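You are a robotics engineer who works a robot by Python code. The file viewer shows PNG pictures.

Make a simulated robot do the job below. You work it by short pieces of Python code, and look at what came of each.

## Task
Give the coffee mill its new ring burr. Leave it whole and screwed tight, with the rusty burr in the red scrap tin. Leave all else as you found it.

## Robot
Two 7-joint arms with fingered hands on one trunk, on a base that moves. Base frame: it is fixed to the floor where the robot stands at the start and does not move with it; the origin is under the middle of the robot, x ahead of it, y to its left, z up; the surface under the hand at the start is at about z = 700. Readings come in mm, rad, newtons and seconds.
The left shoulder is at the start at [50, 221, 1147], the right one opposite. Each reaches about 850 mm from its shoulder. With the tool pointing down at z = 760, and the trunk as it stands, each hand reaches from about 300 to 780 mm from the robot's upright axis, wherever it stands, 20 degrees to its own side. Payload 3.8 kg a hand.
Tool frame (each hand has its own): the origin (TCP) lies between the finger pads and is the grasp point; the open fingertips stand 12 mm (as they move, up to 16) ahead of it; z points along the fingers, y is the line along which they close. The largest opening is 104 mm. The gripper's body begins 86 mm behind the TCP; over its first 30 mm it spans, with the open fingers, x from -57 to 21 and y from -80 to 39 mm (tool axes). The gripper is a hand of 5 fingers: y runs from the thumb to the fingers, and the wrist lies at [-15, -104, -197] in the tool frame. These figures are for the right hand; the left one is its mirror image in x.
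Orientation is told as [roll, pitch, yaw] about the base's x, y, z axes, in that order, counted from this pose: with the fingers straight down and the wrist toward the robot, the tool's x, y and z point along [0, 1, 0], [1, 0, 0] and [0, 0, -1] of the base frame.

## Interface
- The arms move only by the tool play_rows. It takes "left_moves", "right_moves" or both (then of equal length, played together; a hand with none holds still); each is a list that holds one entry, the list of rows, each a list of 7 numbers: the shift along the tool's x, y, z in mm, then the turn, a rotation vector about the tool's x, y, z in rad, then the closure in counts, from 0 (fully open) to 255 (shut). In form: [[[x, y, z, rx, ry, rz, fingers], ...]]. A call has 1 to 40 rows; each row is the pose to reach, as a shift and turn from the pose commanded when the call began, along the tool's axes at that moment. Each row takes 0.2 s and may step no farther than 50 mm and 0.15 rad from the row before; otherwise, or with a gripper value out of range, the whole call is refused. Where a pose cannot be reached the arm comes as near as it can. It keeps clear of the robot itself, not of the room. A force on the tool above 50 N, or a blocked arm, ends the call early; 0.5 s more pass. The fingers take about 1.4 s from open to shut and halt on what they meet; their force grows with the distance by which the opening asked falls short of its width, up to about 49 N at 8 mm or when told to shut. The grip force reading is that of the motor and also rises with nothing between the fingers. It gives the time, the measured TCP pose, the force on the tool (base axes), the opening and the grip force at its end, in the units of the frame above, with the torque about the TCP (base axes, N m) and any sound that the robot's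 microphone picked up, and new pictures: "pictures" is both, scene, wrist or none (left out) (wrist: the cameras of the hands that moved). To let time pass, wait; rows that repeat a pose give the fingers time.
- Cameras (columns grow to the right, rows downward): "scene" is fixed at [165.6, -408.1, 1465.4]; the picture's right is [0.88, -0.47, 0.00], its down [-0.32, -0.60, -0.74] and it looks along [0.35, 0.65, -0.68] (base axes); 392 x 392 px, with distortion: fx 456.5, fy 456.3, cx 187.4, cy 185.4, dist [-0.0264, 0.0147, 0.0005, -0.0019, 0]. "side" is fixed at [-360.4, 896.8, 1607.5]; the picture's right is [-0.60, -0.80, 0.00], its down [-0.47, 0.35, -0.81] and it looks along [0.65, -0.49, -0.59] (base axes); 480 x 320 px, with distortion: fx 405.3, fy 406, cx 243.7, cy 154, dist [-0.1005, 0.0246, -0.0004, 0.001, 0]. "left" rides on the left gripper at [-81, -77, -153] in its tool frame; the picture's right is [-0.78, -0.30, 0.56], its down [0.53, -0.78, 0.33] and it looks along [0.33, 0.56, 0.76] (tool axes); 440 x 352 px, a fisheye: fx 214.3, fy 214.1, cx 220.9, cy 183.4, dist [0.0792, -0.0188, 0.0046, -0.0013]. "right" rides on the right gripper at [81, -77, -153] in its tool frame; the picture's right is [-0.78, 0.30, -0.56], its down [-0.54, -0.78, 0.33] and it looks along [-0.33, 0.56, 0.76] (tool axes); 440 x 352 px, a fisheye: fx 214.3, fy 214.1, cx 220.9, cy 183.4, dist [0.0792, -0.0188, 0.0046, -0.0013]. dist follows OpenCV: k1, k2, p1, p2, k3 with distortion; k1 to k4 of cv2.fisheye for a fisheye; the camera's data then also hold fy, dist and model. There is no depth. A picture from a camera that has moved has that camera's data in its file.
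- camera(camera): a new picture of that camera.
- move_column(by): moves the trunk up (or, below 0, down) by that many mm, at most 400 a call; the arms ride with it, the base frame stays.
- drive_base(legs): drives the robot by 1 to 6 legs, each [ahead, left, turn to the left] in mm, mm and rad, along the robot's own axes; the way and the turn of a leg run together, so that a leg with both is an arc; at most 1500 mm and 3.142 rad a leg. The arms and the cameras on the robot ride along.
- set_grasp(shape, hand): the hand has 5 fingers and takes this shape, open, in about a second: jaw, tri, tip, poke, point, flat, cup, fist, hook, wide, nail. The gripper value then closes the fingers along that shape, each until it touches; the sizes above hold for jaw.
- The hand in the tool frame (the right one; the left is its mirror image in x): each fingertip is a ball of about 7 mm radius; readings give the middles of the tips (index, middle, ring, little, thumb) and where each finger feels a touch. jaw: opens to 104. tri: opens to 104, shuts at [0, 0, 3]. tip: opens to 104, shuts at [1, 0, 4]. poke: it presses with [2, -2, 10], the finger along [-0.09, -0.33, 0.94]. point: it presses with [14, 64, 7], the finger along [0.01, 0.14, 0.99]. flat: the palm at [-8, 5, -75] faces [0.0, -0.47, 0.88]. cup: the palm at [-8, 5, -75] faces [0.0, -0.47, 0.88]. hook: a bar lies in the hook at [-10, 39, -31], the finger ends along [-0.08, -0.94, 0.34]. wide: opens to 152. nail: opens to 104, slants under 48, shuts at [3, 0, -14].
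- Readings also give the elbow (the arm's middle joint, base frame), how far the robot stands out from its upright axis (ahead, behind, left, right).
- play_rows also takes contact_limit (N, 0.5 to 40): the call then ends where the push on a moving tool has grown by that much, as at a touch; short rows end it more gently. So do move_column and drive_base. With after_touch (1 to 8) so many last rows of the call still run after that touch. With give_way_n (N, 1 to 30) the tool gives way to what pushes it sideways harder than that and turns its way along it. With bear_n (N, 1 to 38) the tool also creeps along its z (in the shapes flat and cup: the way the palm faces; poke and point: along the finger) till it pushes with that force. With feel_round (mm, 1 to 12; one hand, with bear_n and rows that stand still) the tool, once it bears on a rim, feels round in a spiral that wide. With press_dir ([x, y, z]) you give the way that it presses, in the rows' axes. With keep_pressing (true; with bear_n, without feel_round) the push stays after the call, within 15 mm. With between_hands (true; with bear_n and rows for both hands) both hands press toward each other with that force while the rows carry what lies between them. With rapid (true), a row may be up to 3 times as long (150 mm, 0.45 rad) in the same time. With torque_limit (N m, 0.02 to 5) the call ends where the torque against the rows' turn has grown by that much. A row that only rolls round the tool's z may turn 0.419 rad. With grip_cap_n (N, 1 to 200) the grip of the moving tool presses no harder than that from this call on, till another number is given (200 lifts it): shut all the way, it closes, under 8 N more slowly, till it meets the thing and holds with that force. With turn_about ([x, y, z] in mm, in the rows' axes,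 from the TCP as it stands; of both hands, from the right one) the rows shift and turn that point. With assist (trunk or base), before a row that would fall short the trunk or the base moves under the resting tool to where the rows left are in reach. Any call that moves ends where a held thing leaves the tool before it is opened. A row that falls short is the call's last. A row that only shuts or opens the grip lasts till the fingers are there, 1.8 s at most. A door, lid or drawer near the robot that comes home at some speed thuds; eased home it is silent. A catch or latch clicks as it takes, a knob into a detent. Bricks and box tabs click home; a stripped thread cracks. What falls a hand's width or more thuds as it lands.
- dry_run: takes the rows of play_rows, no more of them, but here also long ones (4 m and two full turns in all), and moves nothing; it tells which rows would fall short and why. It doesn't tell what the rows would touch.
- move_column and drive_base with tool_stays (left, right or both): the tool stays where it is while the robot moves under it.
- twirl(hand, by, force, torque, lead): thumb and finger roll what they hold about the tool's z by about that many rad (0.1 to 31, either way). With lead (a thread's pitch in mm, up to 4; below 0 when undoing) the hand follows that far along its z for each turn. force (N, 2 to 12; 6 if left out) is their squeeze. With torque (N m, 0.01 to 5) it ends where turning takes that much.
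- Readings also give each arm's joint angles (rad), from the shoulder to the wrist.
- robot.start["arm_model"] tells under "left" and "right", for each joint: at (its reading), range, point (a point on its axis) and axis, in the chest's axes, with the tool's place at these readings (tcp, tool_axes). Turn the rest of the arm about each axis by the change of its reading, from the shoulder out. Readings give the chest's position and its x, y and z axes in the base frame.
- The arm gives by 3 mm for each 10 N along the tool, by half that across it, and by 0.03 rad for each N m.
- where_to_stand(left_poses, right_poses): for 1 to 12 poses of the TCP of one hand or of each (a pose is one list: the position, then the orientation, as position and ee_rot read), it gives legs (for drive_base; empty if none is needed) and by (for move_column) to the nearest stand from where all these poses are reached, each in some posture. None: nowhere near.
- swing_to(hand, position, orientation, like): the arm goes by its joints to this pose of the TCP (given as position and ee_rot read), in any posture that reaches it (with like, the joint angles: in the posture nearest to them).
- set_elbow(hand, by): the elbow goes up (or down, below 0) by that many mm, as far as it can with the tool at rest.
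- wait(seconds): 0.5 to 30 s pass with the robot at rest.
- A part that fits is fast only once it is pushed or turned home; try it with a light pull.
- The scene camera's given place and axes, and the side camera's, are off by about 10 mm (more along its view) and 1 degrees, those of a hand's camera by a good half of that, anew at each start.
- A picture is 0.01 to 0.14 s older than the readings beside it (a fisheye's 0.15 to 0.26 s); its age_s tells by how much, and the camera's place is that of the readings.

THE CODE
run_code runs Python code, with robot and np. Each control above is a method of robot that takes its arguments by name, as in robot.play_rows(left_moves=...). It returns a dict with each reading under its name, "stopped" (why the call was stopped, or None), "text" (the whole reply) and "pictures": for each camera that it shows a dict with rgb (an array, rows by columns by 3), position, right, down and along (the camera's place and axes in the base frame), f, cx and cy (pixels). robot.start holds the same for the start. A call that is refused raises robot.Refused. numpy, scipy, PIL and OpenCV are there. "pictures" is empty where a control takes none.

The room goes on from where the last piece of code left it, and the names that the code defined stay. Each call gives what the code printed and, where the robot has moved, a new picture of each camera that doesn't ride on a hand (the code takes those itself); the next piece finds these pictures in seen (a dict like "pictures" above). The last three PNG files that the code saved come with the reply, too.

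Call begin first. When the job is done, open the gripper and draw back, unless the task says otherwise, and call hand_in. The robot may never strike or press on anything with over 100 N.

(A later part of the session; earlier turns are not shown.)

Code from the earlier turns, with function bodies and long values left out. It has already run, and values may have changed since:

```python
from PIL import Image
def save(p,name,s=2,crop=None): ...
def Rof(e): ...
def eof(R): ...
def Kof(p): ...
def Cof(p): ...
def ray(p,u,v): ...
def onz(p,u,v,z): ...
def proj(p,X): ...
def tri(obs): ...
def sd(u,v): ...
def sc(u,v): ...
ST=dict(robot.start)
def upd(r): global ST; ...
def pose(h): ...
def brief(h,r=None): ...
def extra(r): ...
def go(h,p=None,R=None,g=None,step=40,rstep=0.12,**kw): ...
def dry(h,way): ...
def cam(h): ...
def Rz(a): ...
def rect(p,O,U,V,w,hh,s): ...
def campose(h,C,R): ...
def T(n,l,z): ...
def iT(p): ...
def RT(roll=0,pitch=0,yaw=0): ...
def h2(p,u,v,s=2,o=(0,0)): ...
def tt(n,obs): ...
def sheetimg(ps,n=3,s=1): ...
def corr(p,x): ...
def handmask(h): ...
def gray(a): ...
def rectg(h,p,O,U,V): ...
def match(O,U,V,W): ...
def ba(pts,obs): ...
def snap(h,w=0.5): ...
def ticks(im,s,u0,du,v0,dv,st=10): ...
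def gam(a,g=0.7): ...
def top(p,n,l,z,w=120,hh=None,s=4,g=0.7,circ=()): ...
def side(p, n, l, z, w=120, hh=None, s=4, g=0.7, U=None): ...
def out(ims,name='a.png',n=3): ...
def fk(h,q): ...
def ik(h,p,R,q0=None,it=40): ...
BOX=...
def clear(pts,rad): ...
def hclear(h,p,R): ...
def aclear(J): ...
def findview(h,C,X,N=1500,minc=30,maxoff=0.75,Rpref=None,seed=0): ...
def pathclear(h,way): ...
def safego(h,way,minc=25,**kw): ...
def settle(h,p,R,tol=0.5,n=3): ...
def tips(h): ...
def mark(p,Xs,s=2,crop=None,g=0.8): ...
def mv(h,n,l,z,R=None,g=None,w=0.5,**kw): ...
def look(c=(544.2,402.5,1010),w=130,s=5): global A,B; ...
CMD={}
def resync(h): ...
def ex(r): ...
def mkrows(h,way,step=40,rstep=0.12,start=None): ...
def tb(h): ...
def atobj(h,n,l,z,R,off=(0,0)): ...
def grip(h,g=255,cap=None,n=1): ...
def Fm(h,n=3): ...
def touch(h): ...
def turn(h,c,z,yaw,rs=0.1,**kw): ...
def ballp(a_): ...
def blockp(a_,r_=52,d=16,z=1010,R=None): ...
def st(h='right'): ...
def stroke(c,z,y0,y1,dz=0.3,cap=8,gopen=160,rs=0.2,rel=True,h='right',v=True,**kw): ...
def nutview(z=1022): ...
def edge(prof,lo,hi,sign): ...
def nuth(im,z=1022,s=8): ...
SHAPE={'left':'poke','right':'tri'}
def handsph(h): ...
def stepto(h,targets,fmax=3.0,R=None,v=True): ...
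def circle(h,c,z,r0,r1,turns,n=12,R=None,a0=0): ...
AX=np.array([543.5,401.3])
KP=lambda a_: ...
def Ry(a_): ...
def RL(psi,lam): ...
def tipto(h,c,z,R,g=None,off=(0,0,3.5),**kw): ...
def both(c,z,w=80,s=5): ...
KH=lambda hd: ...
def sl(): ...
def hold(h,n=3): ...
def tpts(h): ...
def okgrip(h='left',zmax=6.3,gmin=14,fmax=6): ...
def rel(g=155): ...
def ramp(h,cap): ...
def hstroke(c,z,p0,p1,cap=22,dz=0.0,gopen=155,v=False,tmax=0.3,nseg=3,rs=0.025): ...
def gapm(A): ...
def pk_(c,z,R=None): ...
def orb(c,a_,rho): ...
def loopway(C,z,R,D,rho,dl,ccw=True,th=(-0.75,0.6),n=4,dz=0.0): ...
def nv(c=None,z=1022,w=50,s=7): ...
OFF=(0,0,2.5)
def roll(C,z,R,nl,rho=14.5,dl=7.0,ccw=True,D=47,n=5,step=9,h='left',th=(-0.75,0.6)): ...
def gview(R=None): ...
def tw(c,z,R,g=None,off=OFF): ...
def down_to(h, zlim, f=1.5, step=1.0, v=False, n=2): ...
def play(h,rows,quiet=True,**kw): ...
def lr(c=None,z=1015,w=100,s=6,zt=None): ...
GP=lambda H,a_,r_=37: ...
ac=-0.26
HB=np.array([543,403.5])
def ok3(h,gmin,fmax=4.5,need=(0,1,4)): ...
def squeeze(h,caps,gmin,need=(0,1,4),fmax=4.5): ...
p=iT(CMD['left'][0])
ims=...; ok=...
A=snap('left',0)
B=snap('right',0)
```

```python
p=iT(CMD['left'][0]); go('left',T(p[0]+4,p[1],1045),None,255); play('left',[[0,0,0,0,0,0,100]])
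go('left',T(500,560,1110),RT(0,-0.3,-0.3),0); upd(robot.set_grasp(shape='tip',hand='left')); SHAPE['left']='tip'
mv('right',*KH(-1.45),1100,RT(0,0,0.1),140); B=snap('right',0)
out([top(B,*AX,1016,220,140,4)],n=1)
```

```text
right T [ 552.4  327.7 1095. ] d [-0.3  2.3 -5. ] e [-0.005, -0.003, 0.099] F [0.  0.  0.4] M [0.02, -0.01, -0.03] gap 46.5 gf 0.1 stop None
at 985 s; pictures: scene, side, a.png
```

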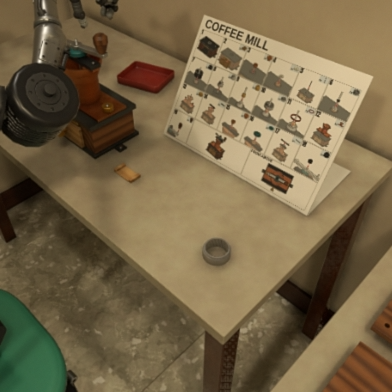

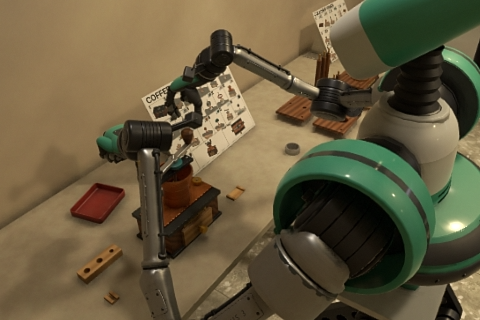

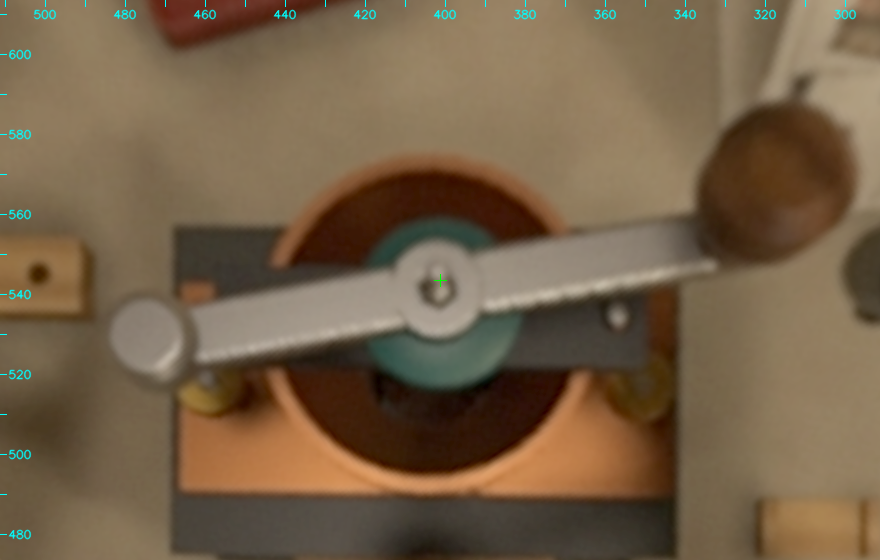

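```python
import inspect
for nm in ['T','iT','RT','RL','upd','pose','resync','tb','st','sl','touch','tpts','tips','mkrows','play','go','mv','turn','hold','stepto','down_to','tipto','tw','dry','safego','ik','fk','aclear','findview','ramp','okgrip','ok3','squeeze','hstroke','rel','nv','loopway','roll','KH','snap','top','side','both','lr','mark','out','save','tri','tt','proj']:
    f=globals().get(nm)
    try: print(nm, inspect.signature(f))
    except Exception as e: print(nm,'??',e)
print(BOX); print(SHAPE); print(GP if 'GP' in globals() else None)
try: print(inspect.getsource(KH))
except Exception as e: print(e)
st('left'); st('right')
```

```text
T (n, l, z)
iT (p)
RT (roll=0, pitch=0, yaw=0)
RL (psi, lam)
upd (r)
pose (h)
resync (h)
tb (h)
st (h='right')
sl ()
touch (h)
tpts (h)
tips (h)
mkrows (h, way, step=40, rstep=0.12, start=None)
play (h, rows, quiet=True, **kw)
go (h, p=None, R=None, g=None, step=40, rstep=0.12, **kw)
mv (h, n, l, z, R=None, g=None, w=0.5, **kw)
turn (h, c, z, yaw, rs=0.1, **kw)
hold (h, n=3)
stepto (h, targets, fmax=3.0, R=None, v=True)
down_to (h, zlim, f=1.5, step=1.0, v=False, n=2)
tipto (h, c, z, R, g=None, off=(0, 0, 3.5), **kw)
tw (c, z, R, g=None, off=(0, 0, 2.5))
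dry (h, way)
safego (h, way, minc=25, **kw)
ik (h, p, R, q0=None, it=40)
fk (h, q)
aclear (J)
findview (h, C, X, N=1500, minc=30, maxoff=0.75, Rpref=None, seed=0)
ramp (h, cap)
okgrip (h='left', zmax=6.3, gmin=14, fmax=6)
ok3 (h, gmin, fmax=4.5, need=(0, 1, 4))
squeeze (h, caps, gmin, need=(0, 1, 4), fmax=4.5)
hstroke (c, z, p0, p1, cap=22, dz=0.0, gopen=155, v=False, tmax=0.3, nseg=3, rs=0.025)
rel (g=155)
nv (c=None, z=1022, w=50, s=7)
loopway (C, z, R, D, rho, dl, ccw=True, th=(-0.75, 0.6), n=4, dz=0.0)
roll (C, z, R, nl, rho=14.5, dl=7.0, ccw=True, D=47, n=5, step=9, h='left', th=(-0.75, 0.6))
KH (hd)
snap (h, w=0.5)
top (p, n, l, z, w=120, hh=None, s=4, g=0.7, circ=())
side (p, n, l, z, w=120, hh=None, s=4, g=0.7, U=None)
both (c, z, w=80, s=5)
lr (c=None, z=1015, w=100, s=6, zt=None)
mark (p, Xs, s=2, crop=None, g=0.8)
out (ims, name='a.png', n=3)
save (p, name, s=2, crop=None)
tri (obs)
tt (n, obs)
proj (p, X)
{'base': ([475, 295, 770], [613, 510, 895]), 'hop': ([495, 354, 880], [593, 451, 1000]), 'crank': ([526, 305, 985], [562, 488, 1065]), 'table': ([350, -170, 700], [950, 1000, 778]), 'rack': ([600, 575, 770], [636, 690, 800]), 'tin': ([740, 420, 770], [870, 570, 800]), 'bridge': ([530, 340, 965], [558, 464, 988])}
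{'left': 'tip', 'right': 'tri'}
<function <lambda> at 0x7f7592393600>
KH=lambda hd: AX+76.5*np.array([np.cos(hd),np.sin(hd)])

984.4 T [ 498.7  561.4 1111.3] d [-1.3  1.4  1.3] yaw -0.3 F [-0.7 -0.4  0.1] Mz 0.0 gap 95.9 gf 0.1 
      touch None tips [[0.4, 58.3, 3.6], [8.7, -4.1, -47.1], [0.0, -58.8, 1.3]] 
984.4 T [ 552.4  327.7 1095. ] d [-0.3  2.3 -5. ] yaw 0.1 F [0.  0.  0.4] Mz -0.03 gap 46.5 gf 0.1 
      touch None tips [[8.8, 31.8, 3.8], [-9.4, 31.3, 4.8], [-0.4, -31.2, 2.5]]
at 985 s; pictures: none, as the robot has not moved
```

```python
pl=snap('left'); pr=snap('right')
sc=robot.camera(camera='scene')['pictures']['scene']
save(pl,'l.png',2); save(pr,'r.png',2); save(sc,'s.png',2)
```

```text
at 988 s; pictures: scene, side, l.png, r.png, s.png
```

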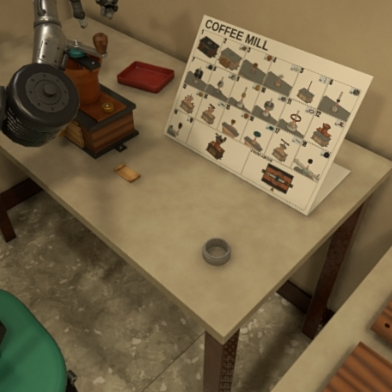

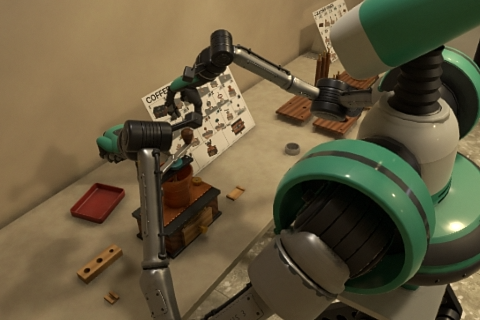

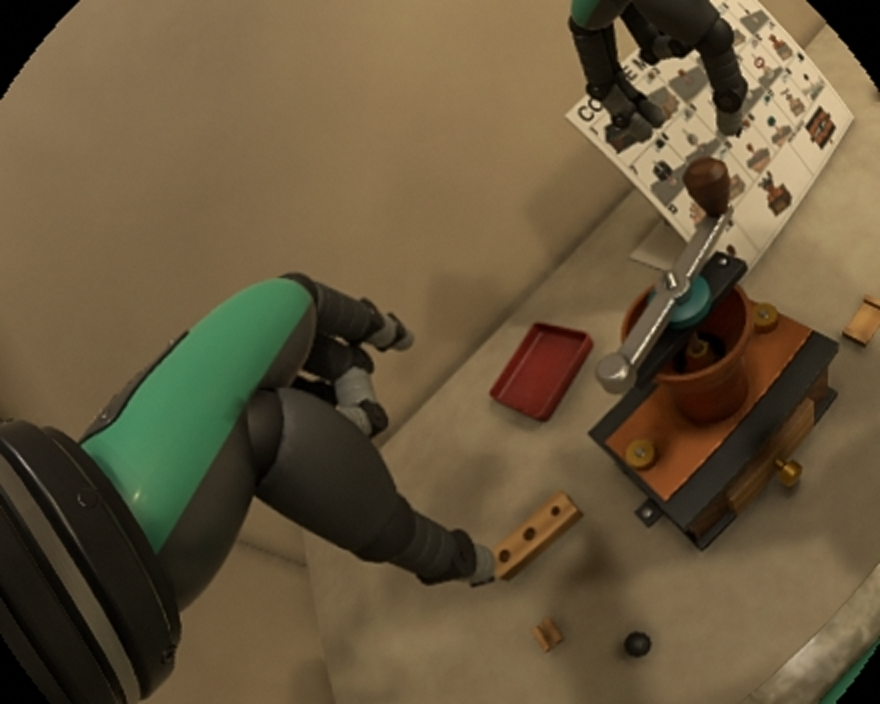

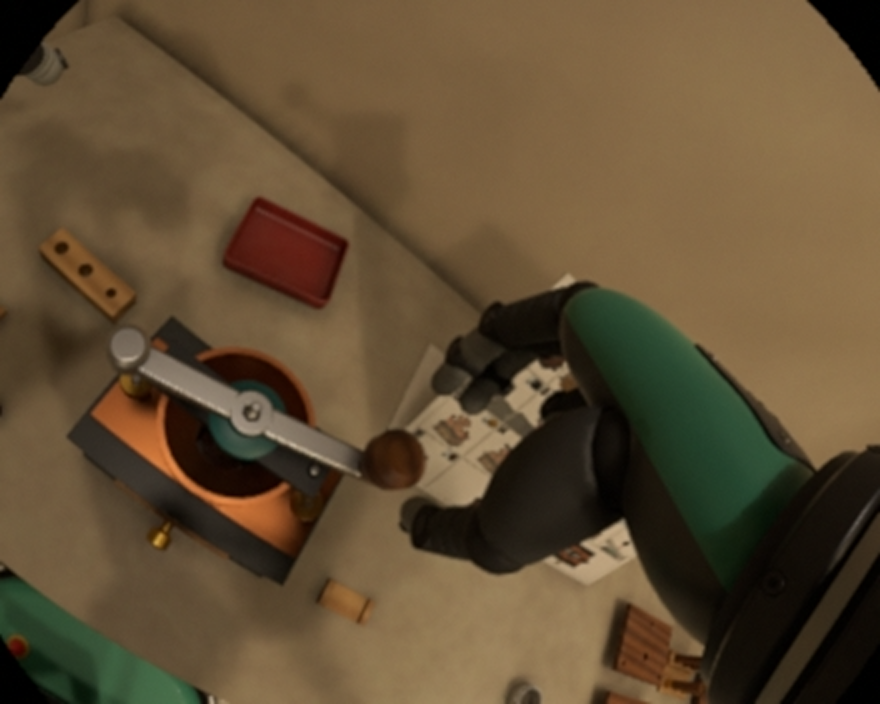

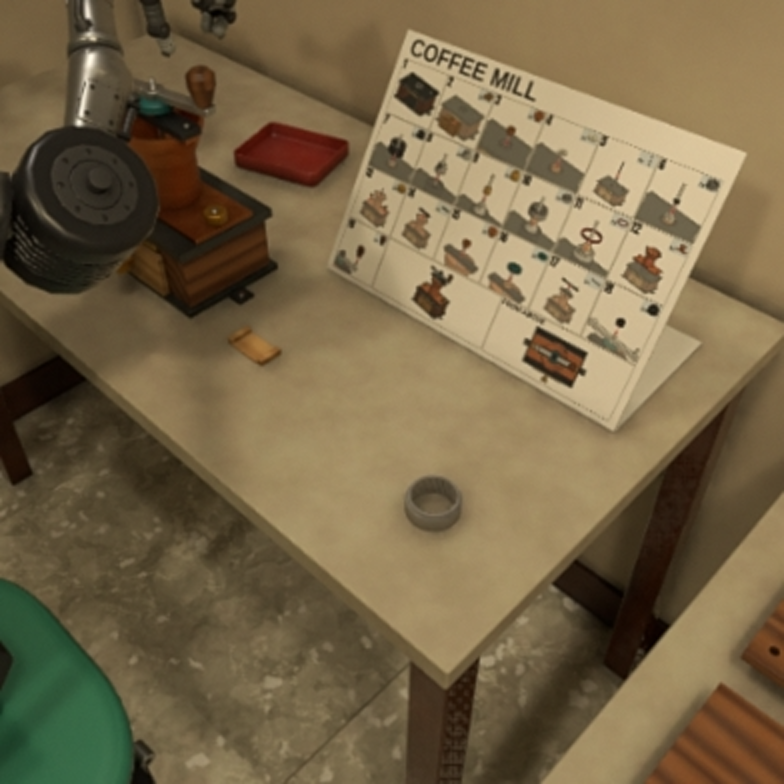

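```python
resync('right'); resync('left')
way=[(T(*KH(-1.40),1047.5),RT(0,0,0.15),140)]+[(T(*KH(hd),1047.5),RT(0,0,hd+1.55),165) for hd in np.linspace(-1.4,0.0,8)]
dry('right',way)
way2=[(T(*KH(-1.40),1047.5),RT(0,0,0.15),140)]+[(T(*KH(hd),1047.5),RT(0,0,0.15+(hd+1.4)*0.7),165) for hd in np.linspace(-1.4,0.0,8)]
dry('right',way2)
print(ST.keys())
print(ST['right_joints'] if 'right_joints' in ST else None)
```

```text
every row is in reach
right fingertips at the last pose, as now bent (base frame): [[449.0, 598.0, 1046.0], [467.0, 603.0, 1046.0], [492.0, 571.0, 1105.0], [504.0, 573.0, 1112.0], [476.0, 541.0, 1047.0]]
every row is in reach
right fingertips at the last pose, as now bent (base frame): [[462.0, 603.0, 1046.0], [480.0, 600.0, 1046.0], [490.0, 560.0, 1105.0], [502.0, 558.0, 1112.0], [463.0, 540.0, 1047.0]]
dict_keys(['stopped', 'text', 'time_s', 'left_position', 'left_ee_rot', 'left_ft_force', 'left_moment', 'left_finger_gap', 'left_grip_force', 'left_shape', 'left_fingertips', 'left_joint angles', 'left_elbow', 'right_position', 'right_ee_rot', 'right_ft_force', 'right_moment', 'right_finger_gap', 'right_grip_force', 'right_shape', 'right_fingertips', 'right_joint angles', 'right_elbow', 'trunk travel left (down, up)', 'robot x, y, heading', 'stands out', 'chest position', 'chest axes', 'pictures', 'arm_model', "left joints allow a turn about the tool's z of", "right joints allow a turn about the tool's z of", 'left_mean force', 'right_mean force', 'fingers rolled', 'strokes', 'right_touch', 'left_touch', 'stopped in row 1 (right hand)', 'stopped in row 1 (left hand)', 'right hand out of reach, approached as far as the arm can', 'stopped in row 3 (left hand)', 'stopped in row 4 (left hand)'])
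None
at 990 s; pictures: scene, side
```

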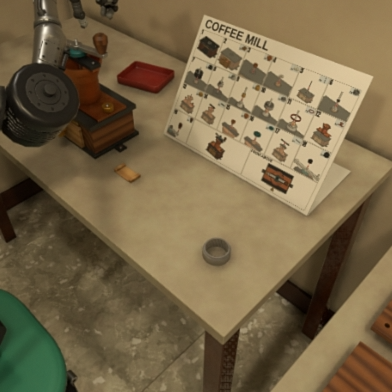

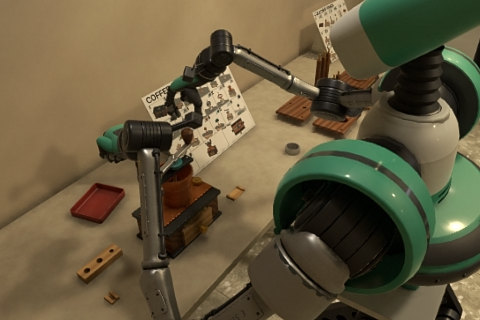

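```python
go('right',T(*KH(-1.40),1075),RT(0,0,0.15),140); hold('right',2); st('right')
go('right',T(*KH(-1.40),1047.5),RT(0,0,0.15),140,step=8); hold('right',2); st('right')
play('right',[[0,0,0,0,0,0,160]]); hold('right',2); st('right')
out(lr(KH(-1.4),1040,120,4),n=2)
```

```text
993.3 T [ 555.3  325.9 1076.3] d [-1.2  0.   1.3] yaw 0.15 F [-0.2 -0.5  0.4] Mz 0.02 gap 46.5 gf 0.1 
      touch None tips [[8.8, 31.8, 3.8], [-9.4, 31.3, 4.8], [-0.4, -31.2, 2.5]] 
995.0 T [ 556.   325.  1049.4] d [-0.5 -0.9  1.9] yaw 0.15 F [-0.5 -0.3 -0.4] Mz 0.0 gap 46.5 gf 0.0 
      touch None tips [[8.8, 31.8, 3.8], [-9.4, 31.3, 4.8], [-0.4, -31.2, 2.5]] 
996.8 T [ 556.   325.  1049.5] d [-0.5 -0.9  2. ] yaw 0.15 F [-0.6  0.4 -0.5] Mz 0.01 gap 38.1 gf 0.0 
      touch None tips [[7.1, 26.6, 4.4], [-9.2, 25.7, 4.4], [-0.4, -27.2, 3.8]]
at 997 s; pictures: scene, side, a.png
```

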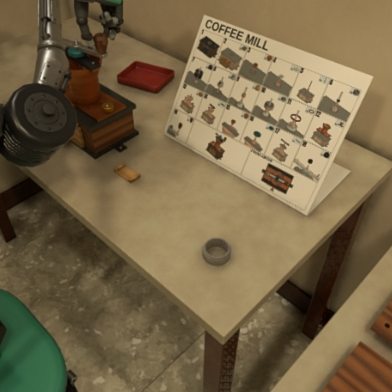

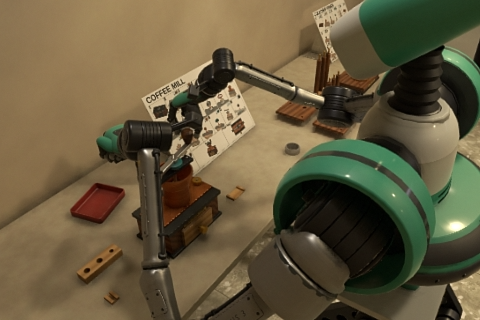

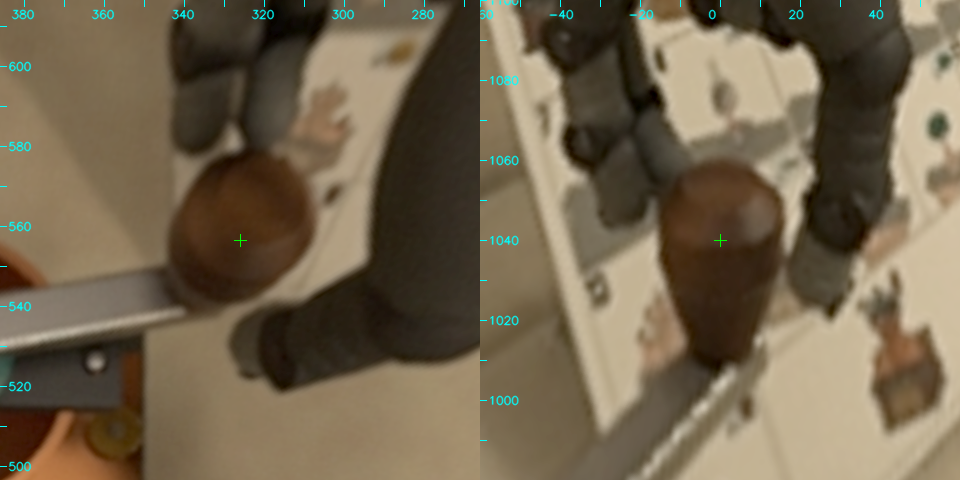

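```python
play('right',[[0,0,0,0,0,0,168]])
for seg in [np.linspace(-1.4,-1.0,5)[1:],np.linspace(-1.0,-0.5,6)[1:],np.linspace(-0.5,0.02,6)[1:]]:
    r=play('right',mkrows('right',[(T(*KH(hd),1047.0),RT(0,0,hd+1.5),None) for hd in seg],step=5,rstep=0.06)); hold('right',2); st('right')
    if np.linalg.norm(ST['right_ft_force'])>5: break
out(lr(AX,1016,200,3),n=2)
```

```text
1002.3 T [ 583.3  336.8 1049.2] d [-1.6 -0.1  2.2] yaw 0.5 F [-0.6 -0.1 -0.1] Mz 0.01 gap 35.8 gf 0.1 
      touch None tips [[7.7, 25.0, 3.9], [-8.8, 24.7, 4.0], [0.1, -25.1, 3.3]] 
1005.6 T [ 608.7  366.4 1049.1] d [-2.   1.8  2.1] yaw 1.0 F [0.  0.4 0.3] Mz -0.02 gap 37.2 gf 0.1 
      touch None tips [[7.7, 25.0, 3.9], [-8.8, 24.7, 4.0], [0.1, -25.1, 3.3]] 
1008.6 T [ 619.4  401.6 1049.3] d [-0.6 -1.3  2.3] yaw 1.52 F [ 0.2 -0.4  0.1] Mz -0.01 gap 36.7 gf 0.0 
      touch None tips [[7.7, 25.0, 3.9], [-8.8, 24.7, 4.0], [0.1, -25.1, 3.3]]
at 1009 s; pictures: scene, side, a.png
```

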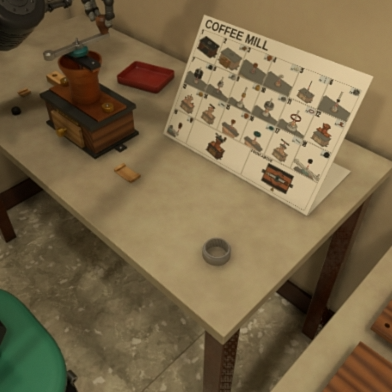

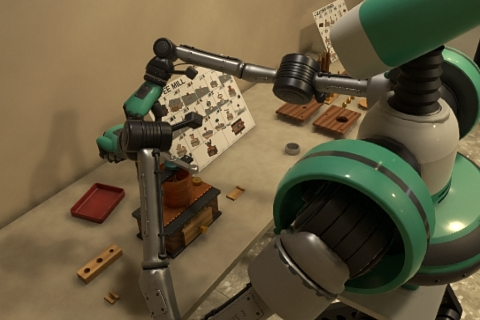

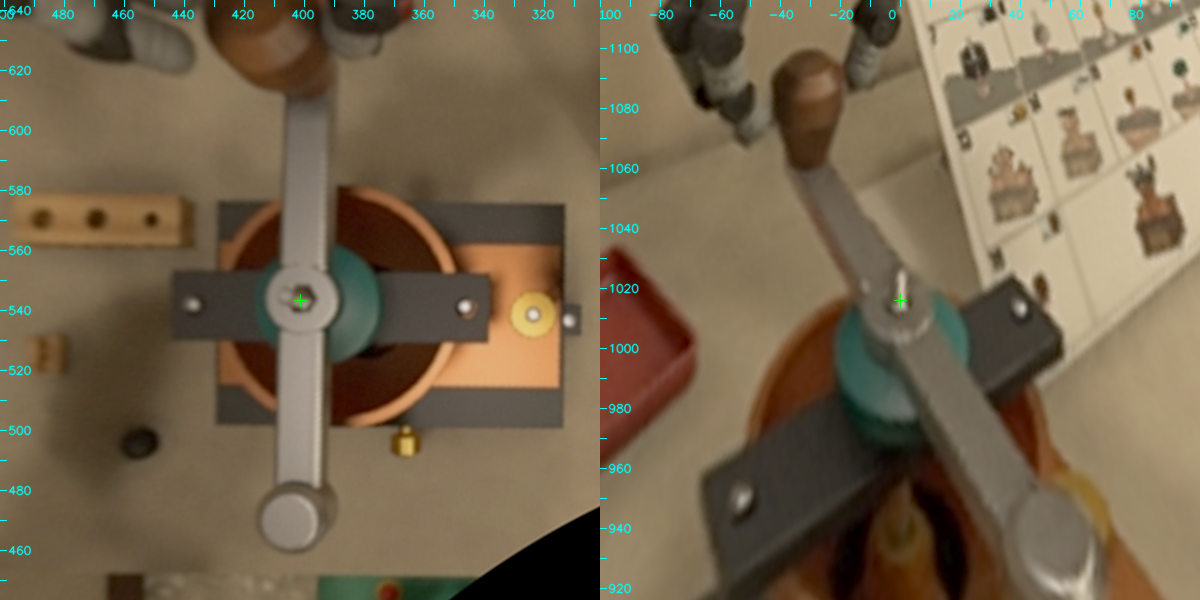

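```python
play('right',[[0,0,0,0,0,0,135]])
go('right',T(*KH(0.02),1085),RT(0,0,1.52),step=10); hold('right',1); st('right')
BOX['crank']=([458,385,985],[637,418,1060])
RO=(T(600,390,1135),RT(0,0,1.3))
dry('right',[(RO[0],RO[1],135)])
for lam in (0.8,0.9,1.0):
  for psi in (-1.57,-1.45):
    p,R,_=tw(AX,1012.5,RL(psi,lam)); q,e,J=ik('left',p,R); print(lam,psi,np.round(q,2),round(e,4),aclear(J))
    p,R,_=tw((514,686),793,RL(psi,lam)); q,e,J=ik('left',p,R); print('   park',np.round(q,2),round(e,4),aclear(J))
print([j['range'] for j in robot.start['arm_model']['left']['joints']] if 'joints' in robot.start['arm_model']['left'] else robot.start['arm_model']['left'])
print(ST['trunk travel left (down, up)'], ST['chest position'])
```

```text
1013.4 T [ 619.7  401.  1087.4] d [-0.3 -1.8  2.4] yaw 1.52 F [ 0.4 -0.7 -0.4] Mz 0.02 gap 48.5 gf 0.1 
      touch None tips [[7.8, 30.9, 3.7], [-9.7, 32.5, 3.8], [-0.2, -31.7, 2.4]] 
every row is in reach
right fingertips at the last pose, as now bent (base frame): [[442.0, 585.0, 1134.0], [459.0, 586.0, 1134.0], [477.0, 547.0, 1193.0], [488.0, 547.0, 1200.0], [453.0, 522.0, 1135.0]]
0.8 -1.57 [ 0.8  0.6 -0.9  1.9  0.8 -0.9 -0.8] 0.0006 (np.float64(87.97623189076779), 'crank')
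   park [ 0.2  0.9 -0.6  1.4  1.9 -0.6 -2.3] 0.0001 (np.float64(109.97073378321738), 'table')
0.8 -1.45 [ 0.8  0.6 -0.9  1.9  0.6 -1.  -0.6] 0.0001 (np.float64(82.87842716492858), 'crank')
   park [ 0.3  1.  -0.8  1.5  2.  -0.3 -2.2] 0.0004 (np.float64(109.95884805751689), 'table')
0.9 -1.57 [ 0.8  0.6 -0.9  1.9  0.7 -0.8 -0.8] 0.0005 (np.float64(84.01911092183931), 'crank')
   park [ 1.1  1.1 -1.9  1.5  0.6  0.4 -0.5] 0.0001 (np.float64(95.9261570928195), 'table')
0.9 -1.45 [ 0.8  0.6 -1.   2.   0.5 -0.9 -0.6] 0.0001 (np.float64(79.05692541423173), 'crank')
   park [ 0.9  1.1 -1.7  1.5  0.8  0.2 -0.7] 0.0002 (np.float64(95.92489307376536), 'table')
1.0 -1.57 [ 0.8  0.7 -1.   2.   0.5 -0.7 -0.7] 0.0004 (np.float64(81.34551232390604), 'crank')
   park [ 0.8  1.1 -1.5  1.4  0.4  0.4 -0.6] 0.0001 (np.float64(80.54696512854275), 'table')
1.0 -1.45 [ 0.8  0.6 -1.   2.   0.3 -0.8 -0.6] 0.0001 (np.float64(76.54850223213268), 'crank')
   park [ 0.5  1.1 -1.2  1.5  0.6  0.2 -0.7] 0.0001 (np.float64(80.76231891164181), 'table')
{'at': [0.61034, 0.54175, -0.13177, 2.20365, 0.52849, -1.88042, 0.4283], 'range': [[-1.15192, 2.96706], [-0.40143, 2.56563], [-2.56563, 2.56563], [0.03491, 2.51327], [-2.86234, 2.86234], [-2.00713, 2.00713], [-3.00197, 3.00197]], 'point': [[39.7, 152.0, 0.2], [39.7, 221.1, 0.2], [82.7, 266.2, -61.3], [208.3, 368.3, -189.6], [276.5, 337.1, -110.4], [364.7, 248.9, 74.5], [403.7, 248.9, 35.7]], 'axis': [[0.0, -1.0, 0.0], [0.8193, 0.0, 0.5734], [-0.4913, -0.5157, 0.7019], [0.1856, -0.8494, -0.4941], [-0.3957, 0.3957, -0.8288], [-0.2932, -0.9096, -0.2943], [-0.7084, 0.0, 0.7058]], 'slides': [False, False, False, False, False, False, False], 'tcp': [495.9, 233.9, -106.1], 'tool_axes': [[0.0, 1.0, 0.0001], [0.99, 0.0, 0.141], [0.141, 0.0, -0.99]]}
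[-326.0, 130.0] [-134.7, 370.9, 1254.8]
at 1014 s; pictures: scene, side
```

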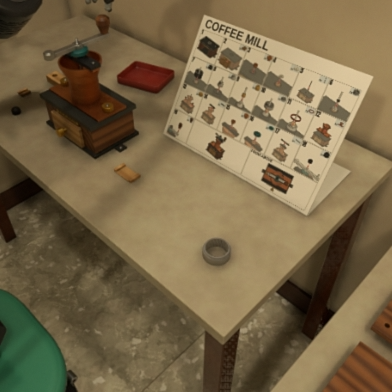

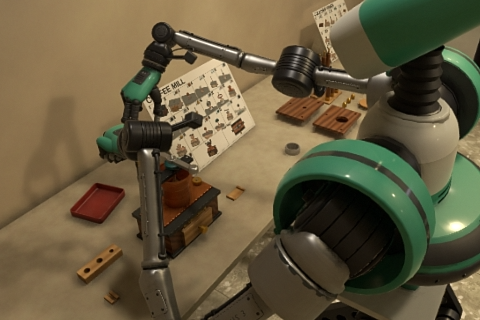

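```python
go('right',RO[0],RO[1],135,step=25); hold('right',1); st('right')
A=snap('left'); B=snap('right',0)
ims=[top(A,514,686,786,80,80,7), top(B,*AX,1016,110,110,5), top(A,520,640,780,260,260,2.2)]
out(ims,n=3); print(iT(A['position']),iT(B['position']))
```

```text
1016.9 T [ 599.4  389.1 1138. ] d [-0.6 -0.9  3. ] yaw 1.3 F [-0.4  0.3 -0.2] Mz 0.03 gap 48.5 gf 0.1 
      touch None tips [[7.8, 30.9, 3.7], [-9.7, 32.5, 3.8], [-0.2, -31.7, 2.4]] 
Traceback (most recent call last):
  File "code117", line 4, in <module>
    out(ims,n=3); print(iT(A['position']),iT(B['position']))
    ~~~^^^^^^^^^
  File "code14", line 33, in out
    def out(ims,name='a.png',n=3): Image.fromarray(sheetimg(list(ims),n)).save(name)
                                                   ~~~~~~~~^^^^^^^^^^^^^
  File "code11", line 10, in sheetimg
    return np.vstack([np.hstack(ims[i:i+n]) for i in range(0,len(ims),n)])
                      ~~~~~~~~~^^^^^^^^^^^^
ValueError: all the input array dimensions except for the concatenation axis must match exactly, but along dimension 0, the array at index 0 has size 560 and the array at index 1 has size 550
at 1018 s; pictures: scene, side
```

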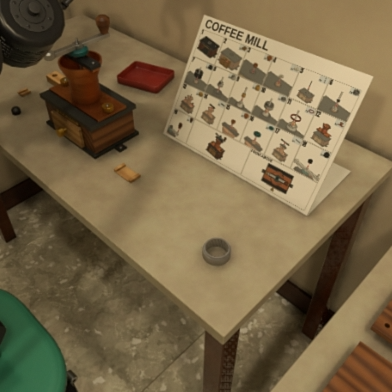

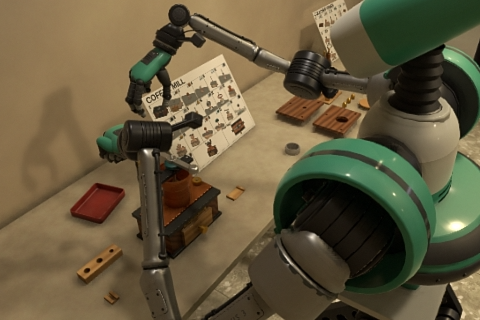

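```python
def out(ims,name='a.png',n=3):
    ims=list(ims); H=max(i.shape[0] for i in ims); W=max(i.shape[1] for i in ims); n=min(n,len(ims))
    ims=[np.pad(i,((0,H-i.shape[0]),(0,W-i.shape[1]),(0,0))) for i in ims]
    while len(ims)%n: ims.append(np.zeros_like(ims[0]))
    Image.fromarray(np.vstack([np.hstack(ims[i:i+n]) for i in range(0,len(ims),n)])).save(name)
out(ims,n=3); print(iT(A['position']),iT(B['position']))
```

```text
[ 356.7  518.3 1230.6] [ 497.1  341.  1284.8]
at 1018 s; pictures: a.png
```

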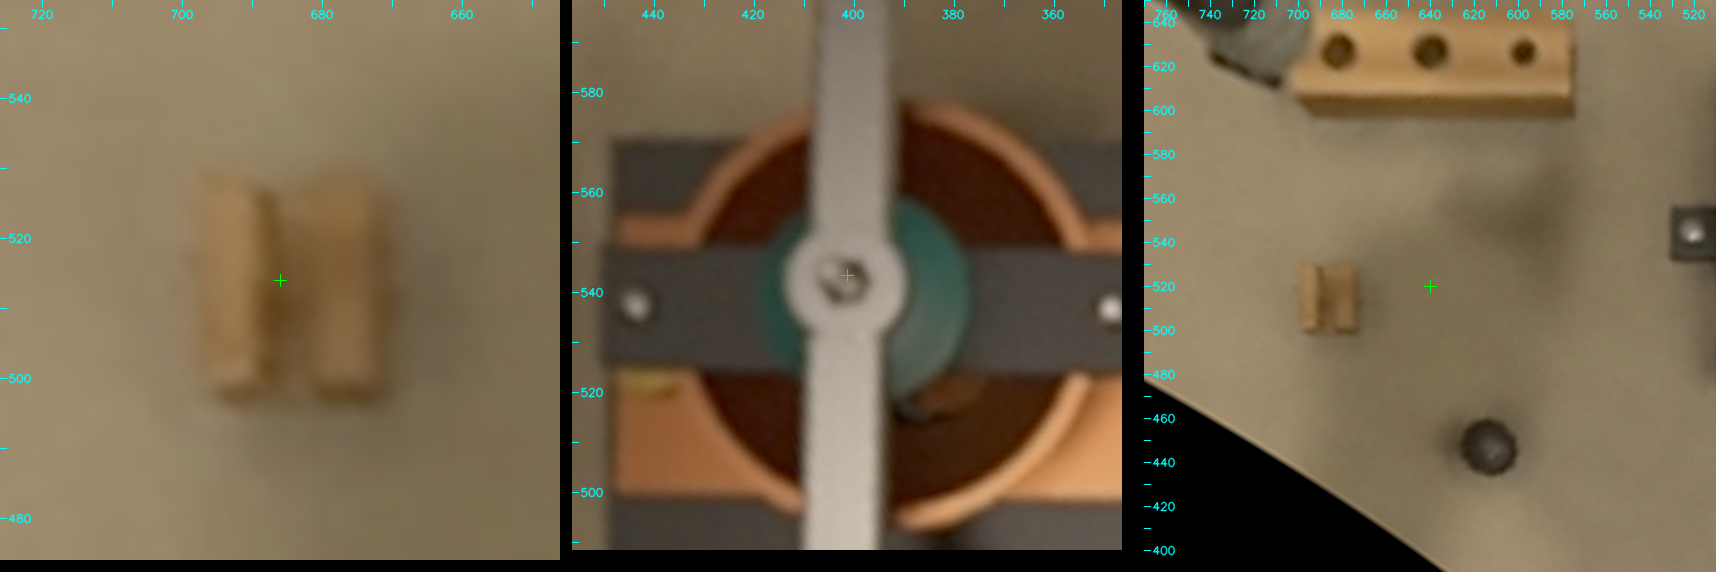

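```python
RC=RL(-1.55,0.9); HC=(542.3,401.8)
way=[tw((520,480),1085,RL(-1.0,0.6),60),tw(HC,1075,RC,140)]
r=safego('left',way,minc=8)
if r:
    hold('left',2); sl()
    tipto('left',HC,1035,RC,140,off=OFF,step=10); hold('left',2); sl()
    print(np.round(ST['left_joint angles'],2))
    out(lr(HC,1016,110,5),n=2)
```

```text
clear hand 9 crank arm 130 crank ikerr 0.001
1023.5 d [ 1.9 -1.3 -1.6] z 1075.0 psi -1.55 F [ 0.2 -0.2 -0.1] Mz -0.02 gap 45.8 gf 0.0 None | RF [ 1.4  0.8 -0.1] 
1025.2 d [ 3.  -2.2 -0.3] z 1036.3 psi -1.55 F [-0.5 -0.3 -0.4] Mz 0.03 gap 45.8 gf 0.1 None | RF [ 0.5 -0.3 -0.8] 
[ 0.8  0.6 -0.9  2.   0.7 -0.9 -0.8]
at 1025 s; pictures: scene, side, a.png
```

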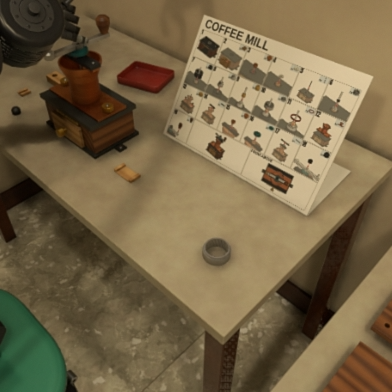

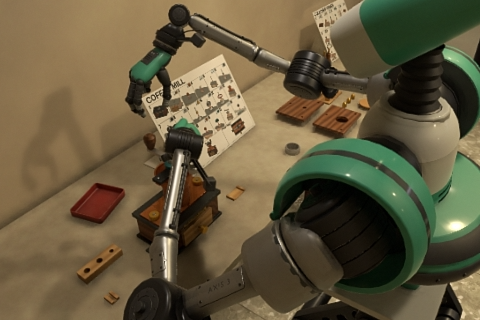

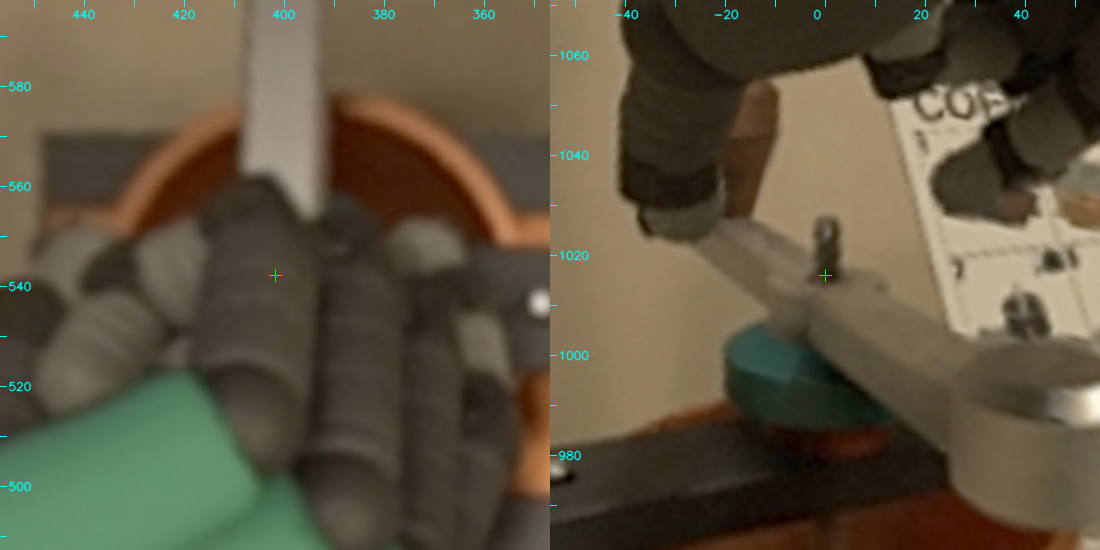

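```python
def tipc(h='left',off=OFF):
    p,R=pose(h); return iT(p+R@np.array(off))
HC2=(540.3,402.8)
tipto('left',HC2,1013,RC,150,off=OFF,step=5); hold('left',3); sl(); print(tipc())
ims=[nv(z=1015,w=70,s=7)]
play('left',[[0,0,0,0,0,0,255]],grip_cap_n=6); hold('left',2); sl(); print(tipc(), tpts('left'))
ims.append(nv(z=1015,w=70,s=7)); out(ims)
```

```text
1027.3 d [ 1.7 -1.7  0. ] z 1014.6 psi -1.55 F [-0.3  0.7  0. ] Mz -0.01 gap 43.0 gf 0.1 None | RF [ 0.1 -0.1 -0.8] 
[ 541.9  401.1 1013. ]
1030.2 d [-2.6 -4.9  7.1] z 1021.7 psi -1.55 F [-11.3   1.2  15.6] Mz 0.02 gap 10.8 gf 5.2 None | RF [0.6 0.  0.9] 
[ 537.7  397.9 1020.2] [None, None, None, None, None]
at 1030 s; pictures: scene, side, a.png
```

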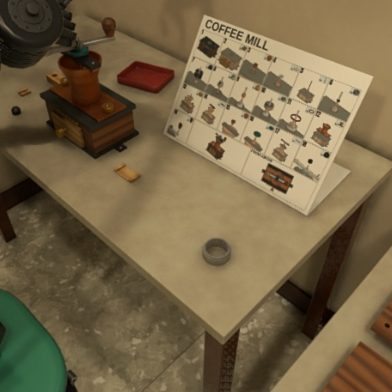

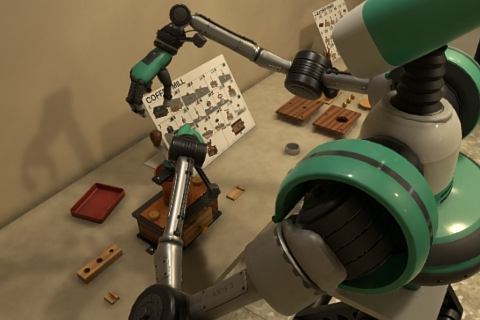

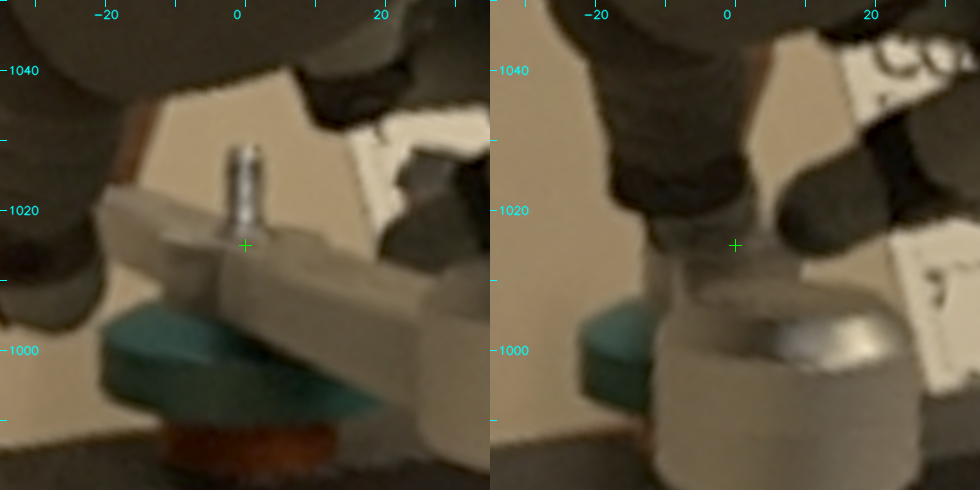

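```python
print(ST['text'][:1500])
play('left',[[0,0,0,0,0,0,140]]); hold('left',1); sl()
tipto('left',HC2,1032,RC,140,off=OFF,step=8); hold('left',2); sl()
A=snap('left',0); sc=robot.camera(camera='scene')['pictures']['scene']
out([side(A,*AX,1010,110,110,6), top(snap('right',0),*AX,1016,220,220,3)])
save(A,'l.png',2)
```

```text
time_s: 1030.2
left_position: [388.8, 542.3, 1021.7]
left_ee_rot: [0.904, -0.006, -1.242]
left_ft_force: [-11.1, -2.3, 15.6]
left_mean force: [-5.45, -2.44, 11.94]
left_moment: [-0.03, -0.21, 0.02]
left_finger_gap: 10.8
left_grip_force: 5.2
left_shape: tip
left_fingertips: [[-1.6, 6.7, 2.8], [7.8, -3.1, -56.0], [25.4, -4.4, -64.8], [36.7, -6.5, -67.9], [0.7, -9.6, 1.6]]
left_joint angles: [0.761, 0.604, -0.913, 1.96, 0.632, -0.855, -0.764]
left_elbow: [-39.1, 787.4, 1075.1]
right_position: [448.5, 553.2, 1138.4]
right_ee_rot: [0.002, -0.005, 1.611]
right_ft_force: [0.6, 0.2, 0.9]
right_mean force: [-0.09, 0.08, 0.0]
right_moment: [0.0, -0.01, 0.0]
right_finger_gap: 48.5
right_grip_force: 0.1
right_shape: tri
right_fingertips: [[7.8, 30.9, 3.7], [-9.7, 32.5, 3.8], [-24.9, -7.7, -54.9], [-35.2, -8.2, -62.1], [-0.2, -31.7, 2.4]]
right_joint angles: [1.368, 0.141, -0.712, 0.965, 1.265, -1.541, -0.675]
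right_elbow: [250.5, 239.5, 1205.7]
left joints allow a turn about the tool's z of: [3.84, -1.047]
trunk travel left (down, up): [-326.0, 130.0]
robot x, y, heading: [-120.5, 374.9, 0.31]
stands out: [661.0, 351.0, 442.0, 362.0]
chest position: [-137.8, 370.2, 1256.4]
chest axes: [[0.9515, 0.3046, -0.0431], [-0.3049, 0.9524, 0.0001], [0.0411, 0.013, 0.9991]]
1035.2 d [-0.9 -2.5 13.1] z 1027.7 psi -1.55 F [ 1.2 -0.4  0. ] Mz 0.03 gap 46.8 gf 0.1 None | RF [ 0.5 -0.7  0.1] 
1036.7 d [ 0.4 -0.6 -0.3] z 1033.3 psi -1.55 F [-0.5  0.2 -0.4] Mz 0.01 gap 46.8 gf 0.1 None | RF [0.3 0.3 0.4]
at 1037 s; pictures: scene, side, a.png, l.png
```

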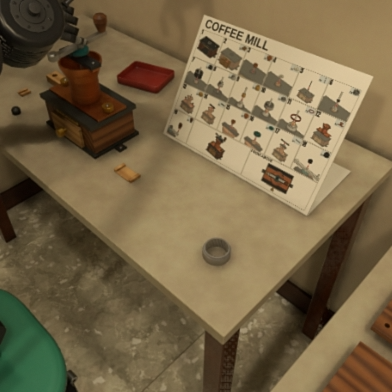

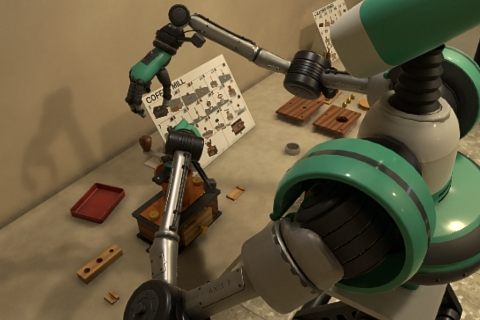

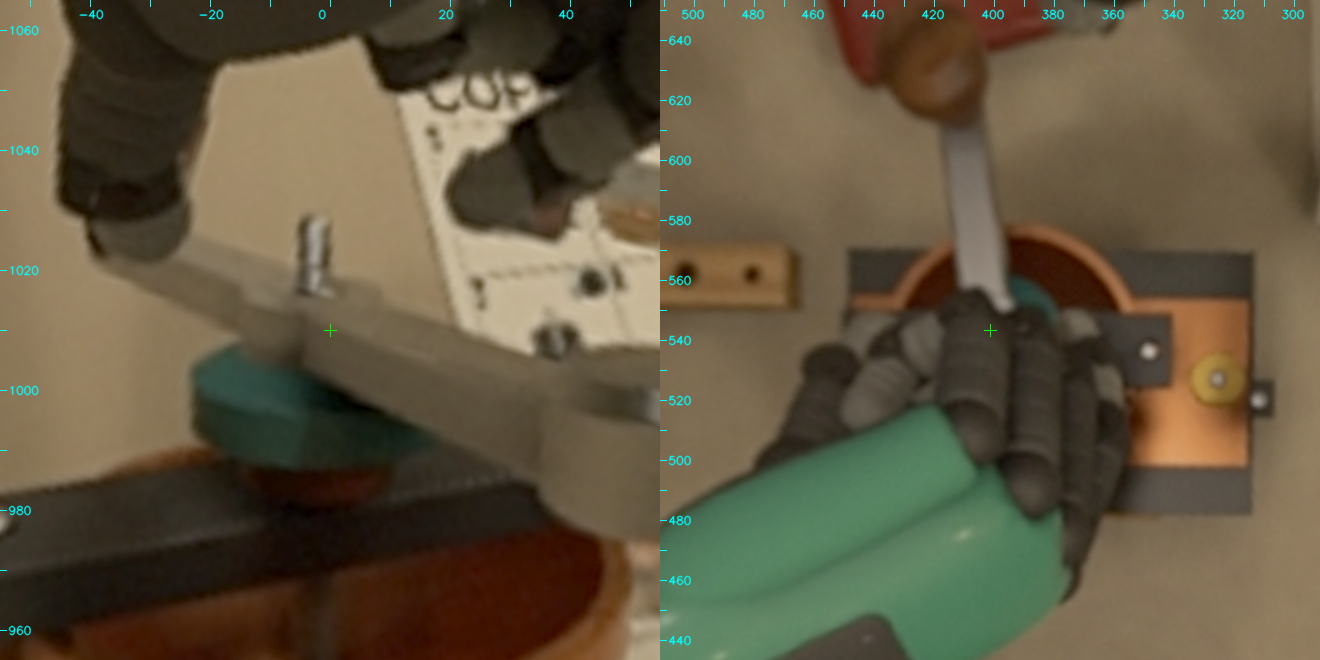

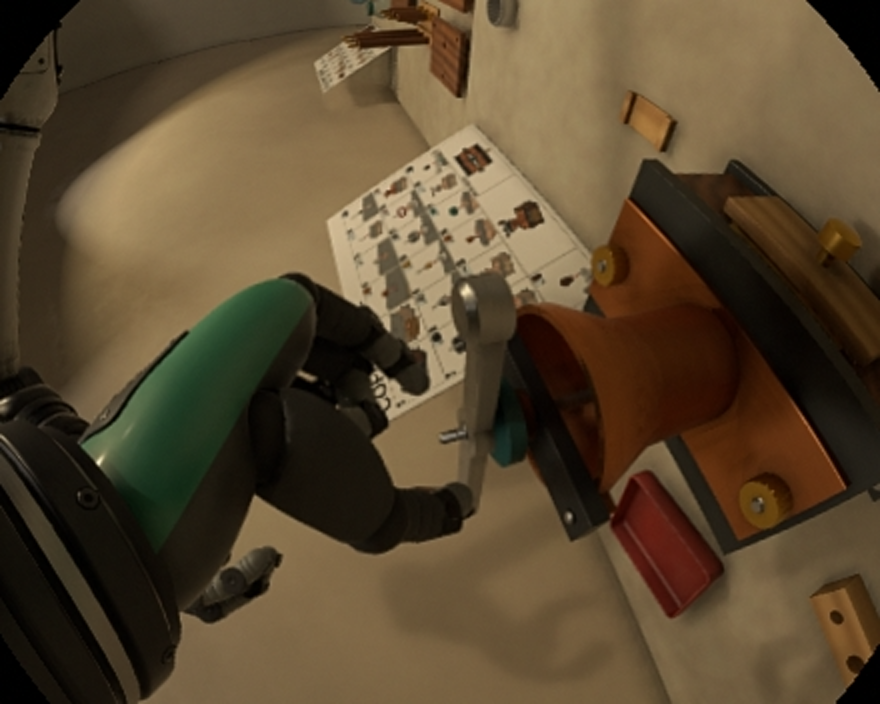

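```python
resync('left')
RC=RL(-1.44,1.15); HC=(542.8,403.5)
S=handsph('left'); p,R,_=tw(HC,1012,RC); W=np.array([iT(x) for x in p+S[:,:3]@R.T])
cw=np.array([543.5-72*np.cos(.13),403.3-72*np.sin(.13)])
d=[(round(np.hypot(max(0,np.linalg.norm(w[:2]-cw)-11),max(0,w[2]-1021))-r_,1),S[i].round(0).tolist()) for i,(w,r_) in enumerate(zip(W,S[:,3]))]
print(sorted(d)[:4])
tipto('left',HC,1036,RC,175,off=OFF,rstep=0.06); hold('left',2); sl(); print(tipc(),ST['left_fingertips'])
tipto('left',HC,1018,RC,175,off=OFF,step=4); hold('left',2); sl(); print(tipc())
A=snap('left',0); save(A,'l.png',2); out([side(A,*AX,1012,80,80,8)])
```

```text
[(np.float64(6.6), [17.0, 0.0, -100.0, 42.0]), (np.float64(10.1), [-0.0, -35.0, -70.0, 22.0]), (np.float64(14.7), [5.0, 40.0, -70.0, 24.0]), (np.float64(32.1), [17.0, -40.0, -130.0, 45.0])]
1038.5 d [0.9 1.4 0.2] z 1037.2 psi -1.44 F [-0.2 -0.3  0.5] Mz 0.01 gap 31.2 gf 0.0 None | RF [0.1 0.4 0.4] 
[ 543.7  404.9 1036.2] [[0.1, 22.8, 3.8], [9.3, -3.8, -47.2], [24.4, -7.5, -54.8], [35.9, -8.6, -62.6], [-1.1, -25.2, 2.8]]
1040.4 d [ 1.5 -1.6 -0.1] z 1018.9 psi -1.44 F [-0.2 -0.4  0.4] Mz 0.02 gap 31.2 gf 0.0 None | RF [-0.4 -0.4 -0.1] 
[ 544.3  401.9 1017.9]
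at 1040 s; pictures: scene, side, l.png, a.png
```

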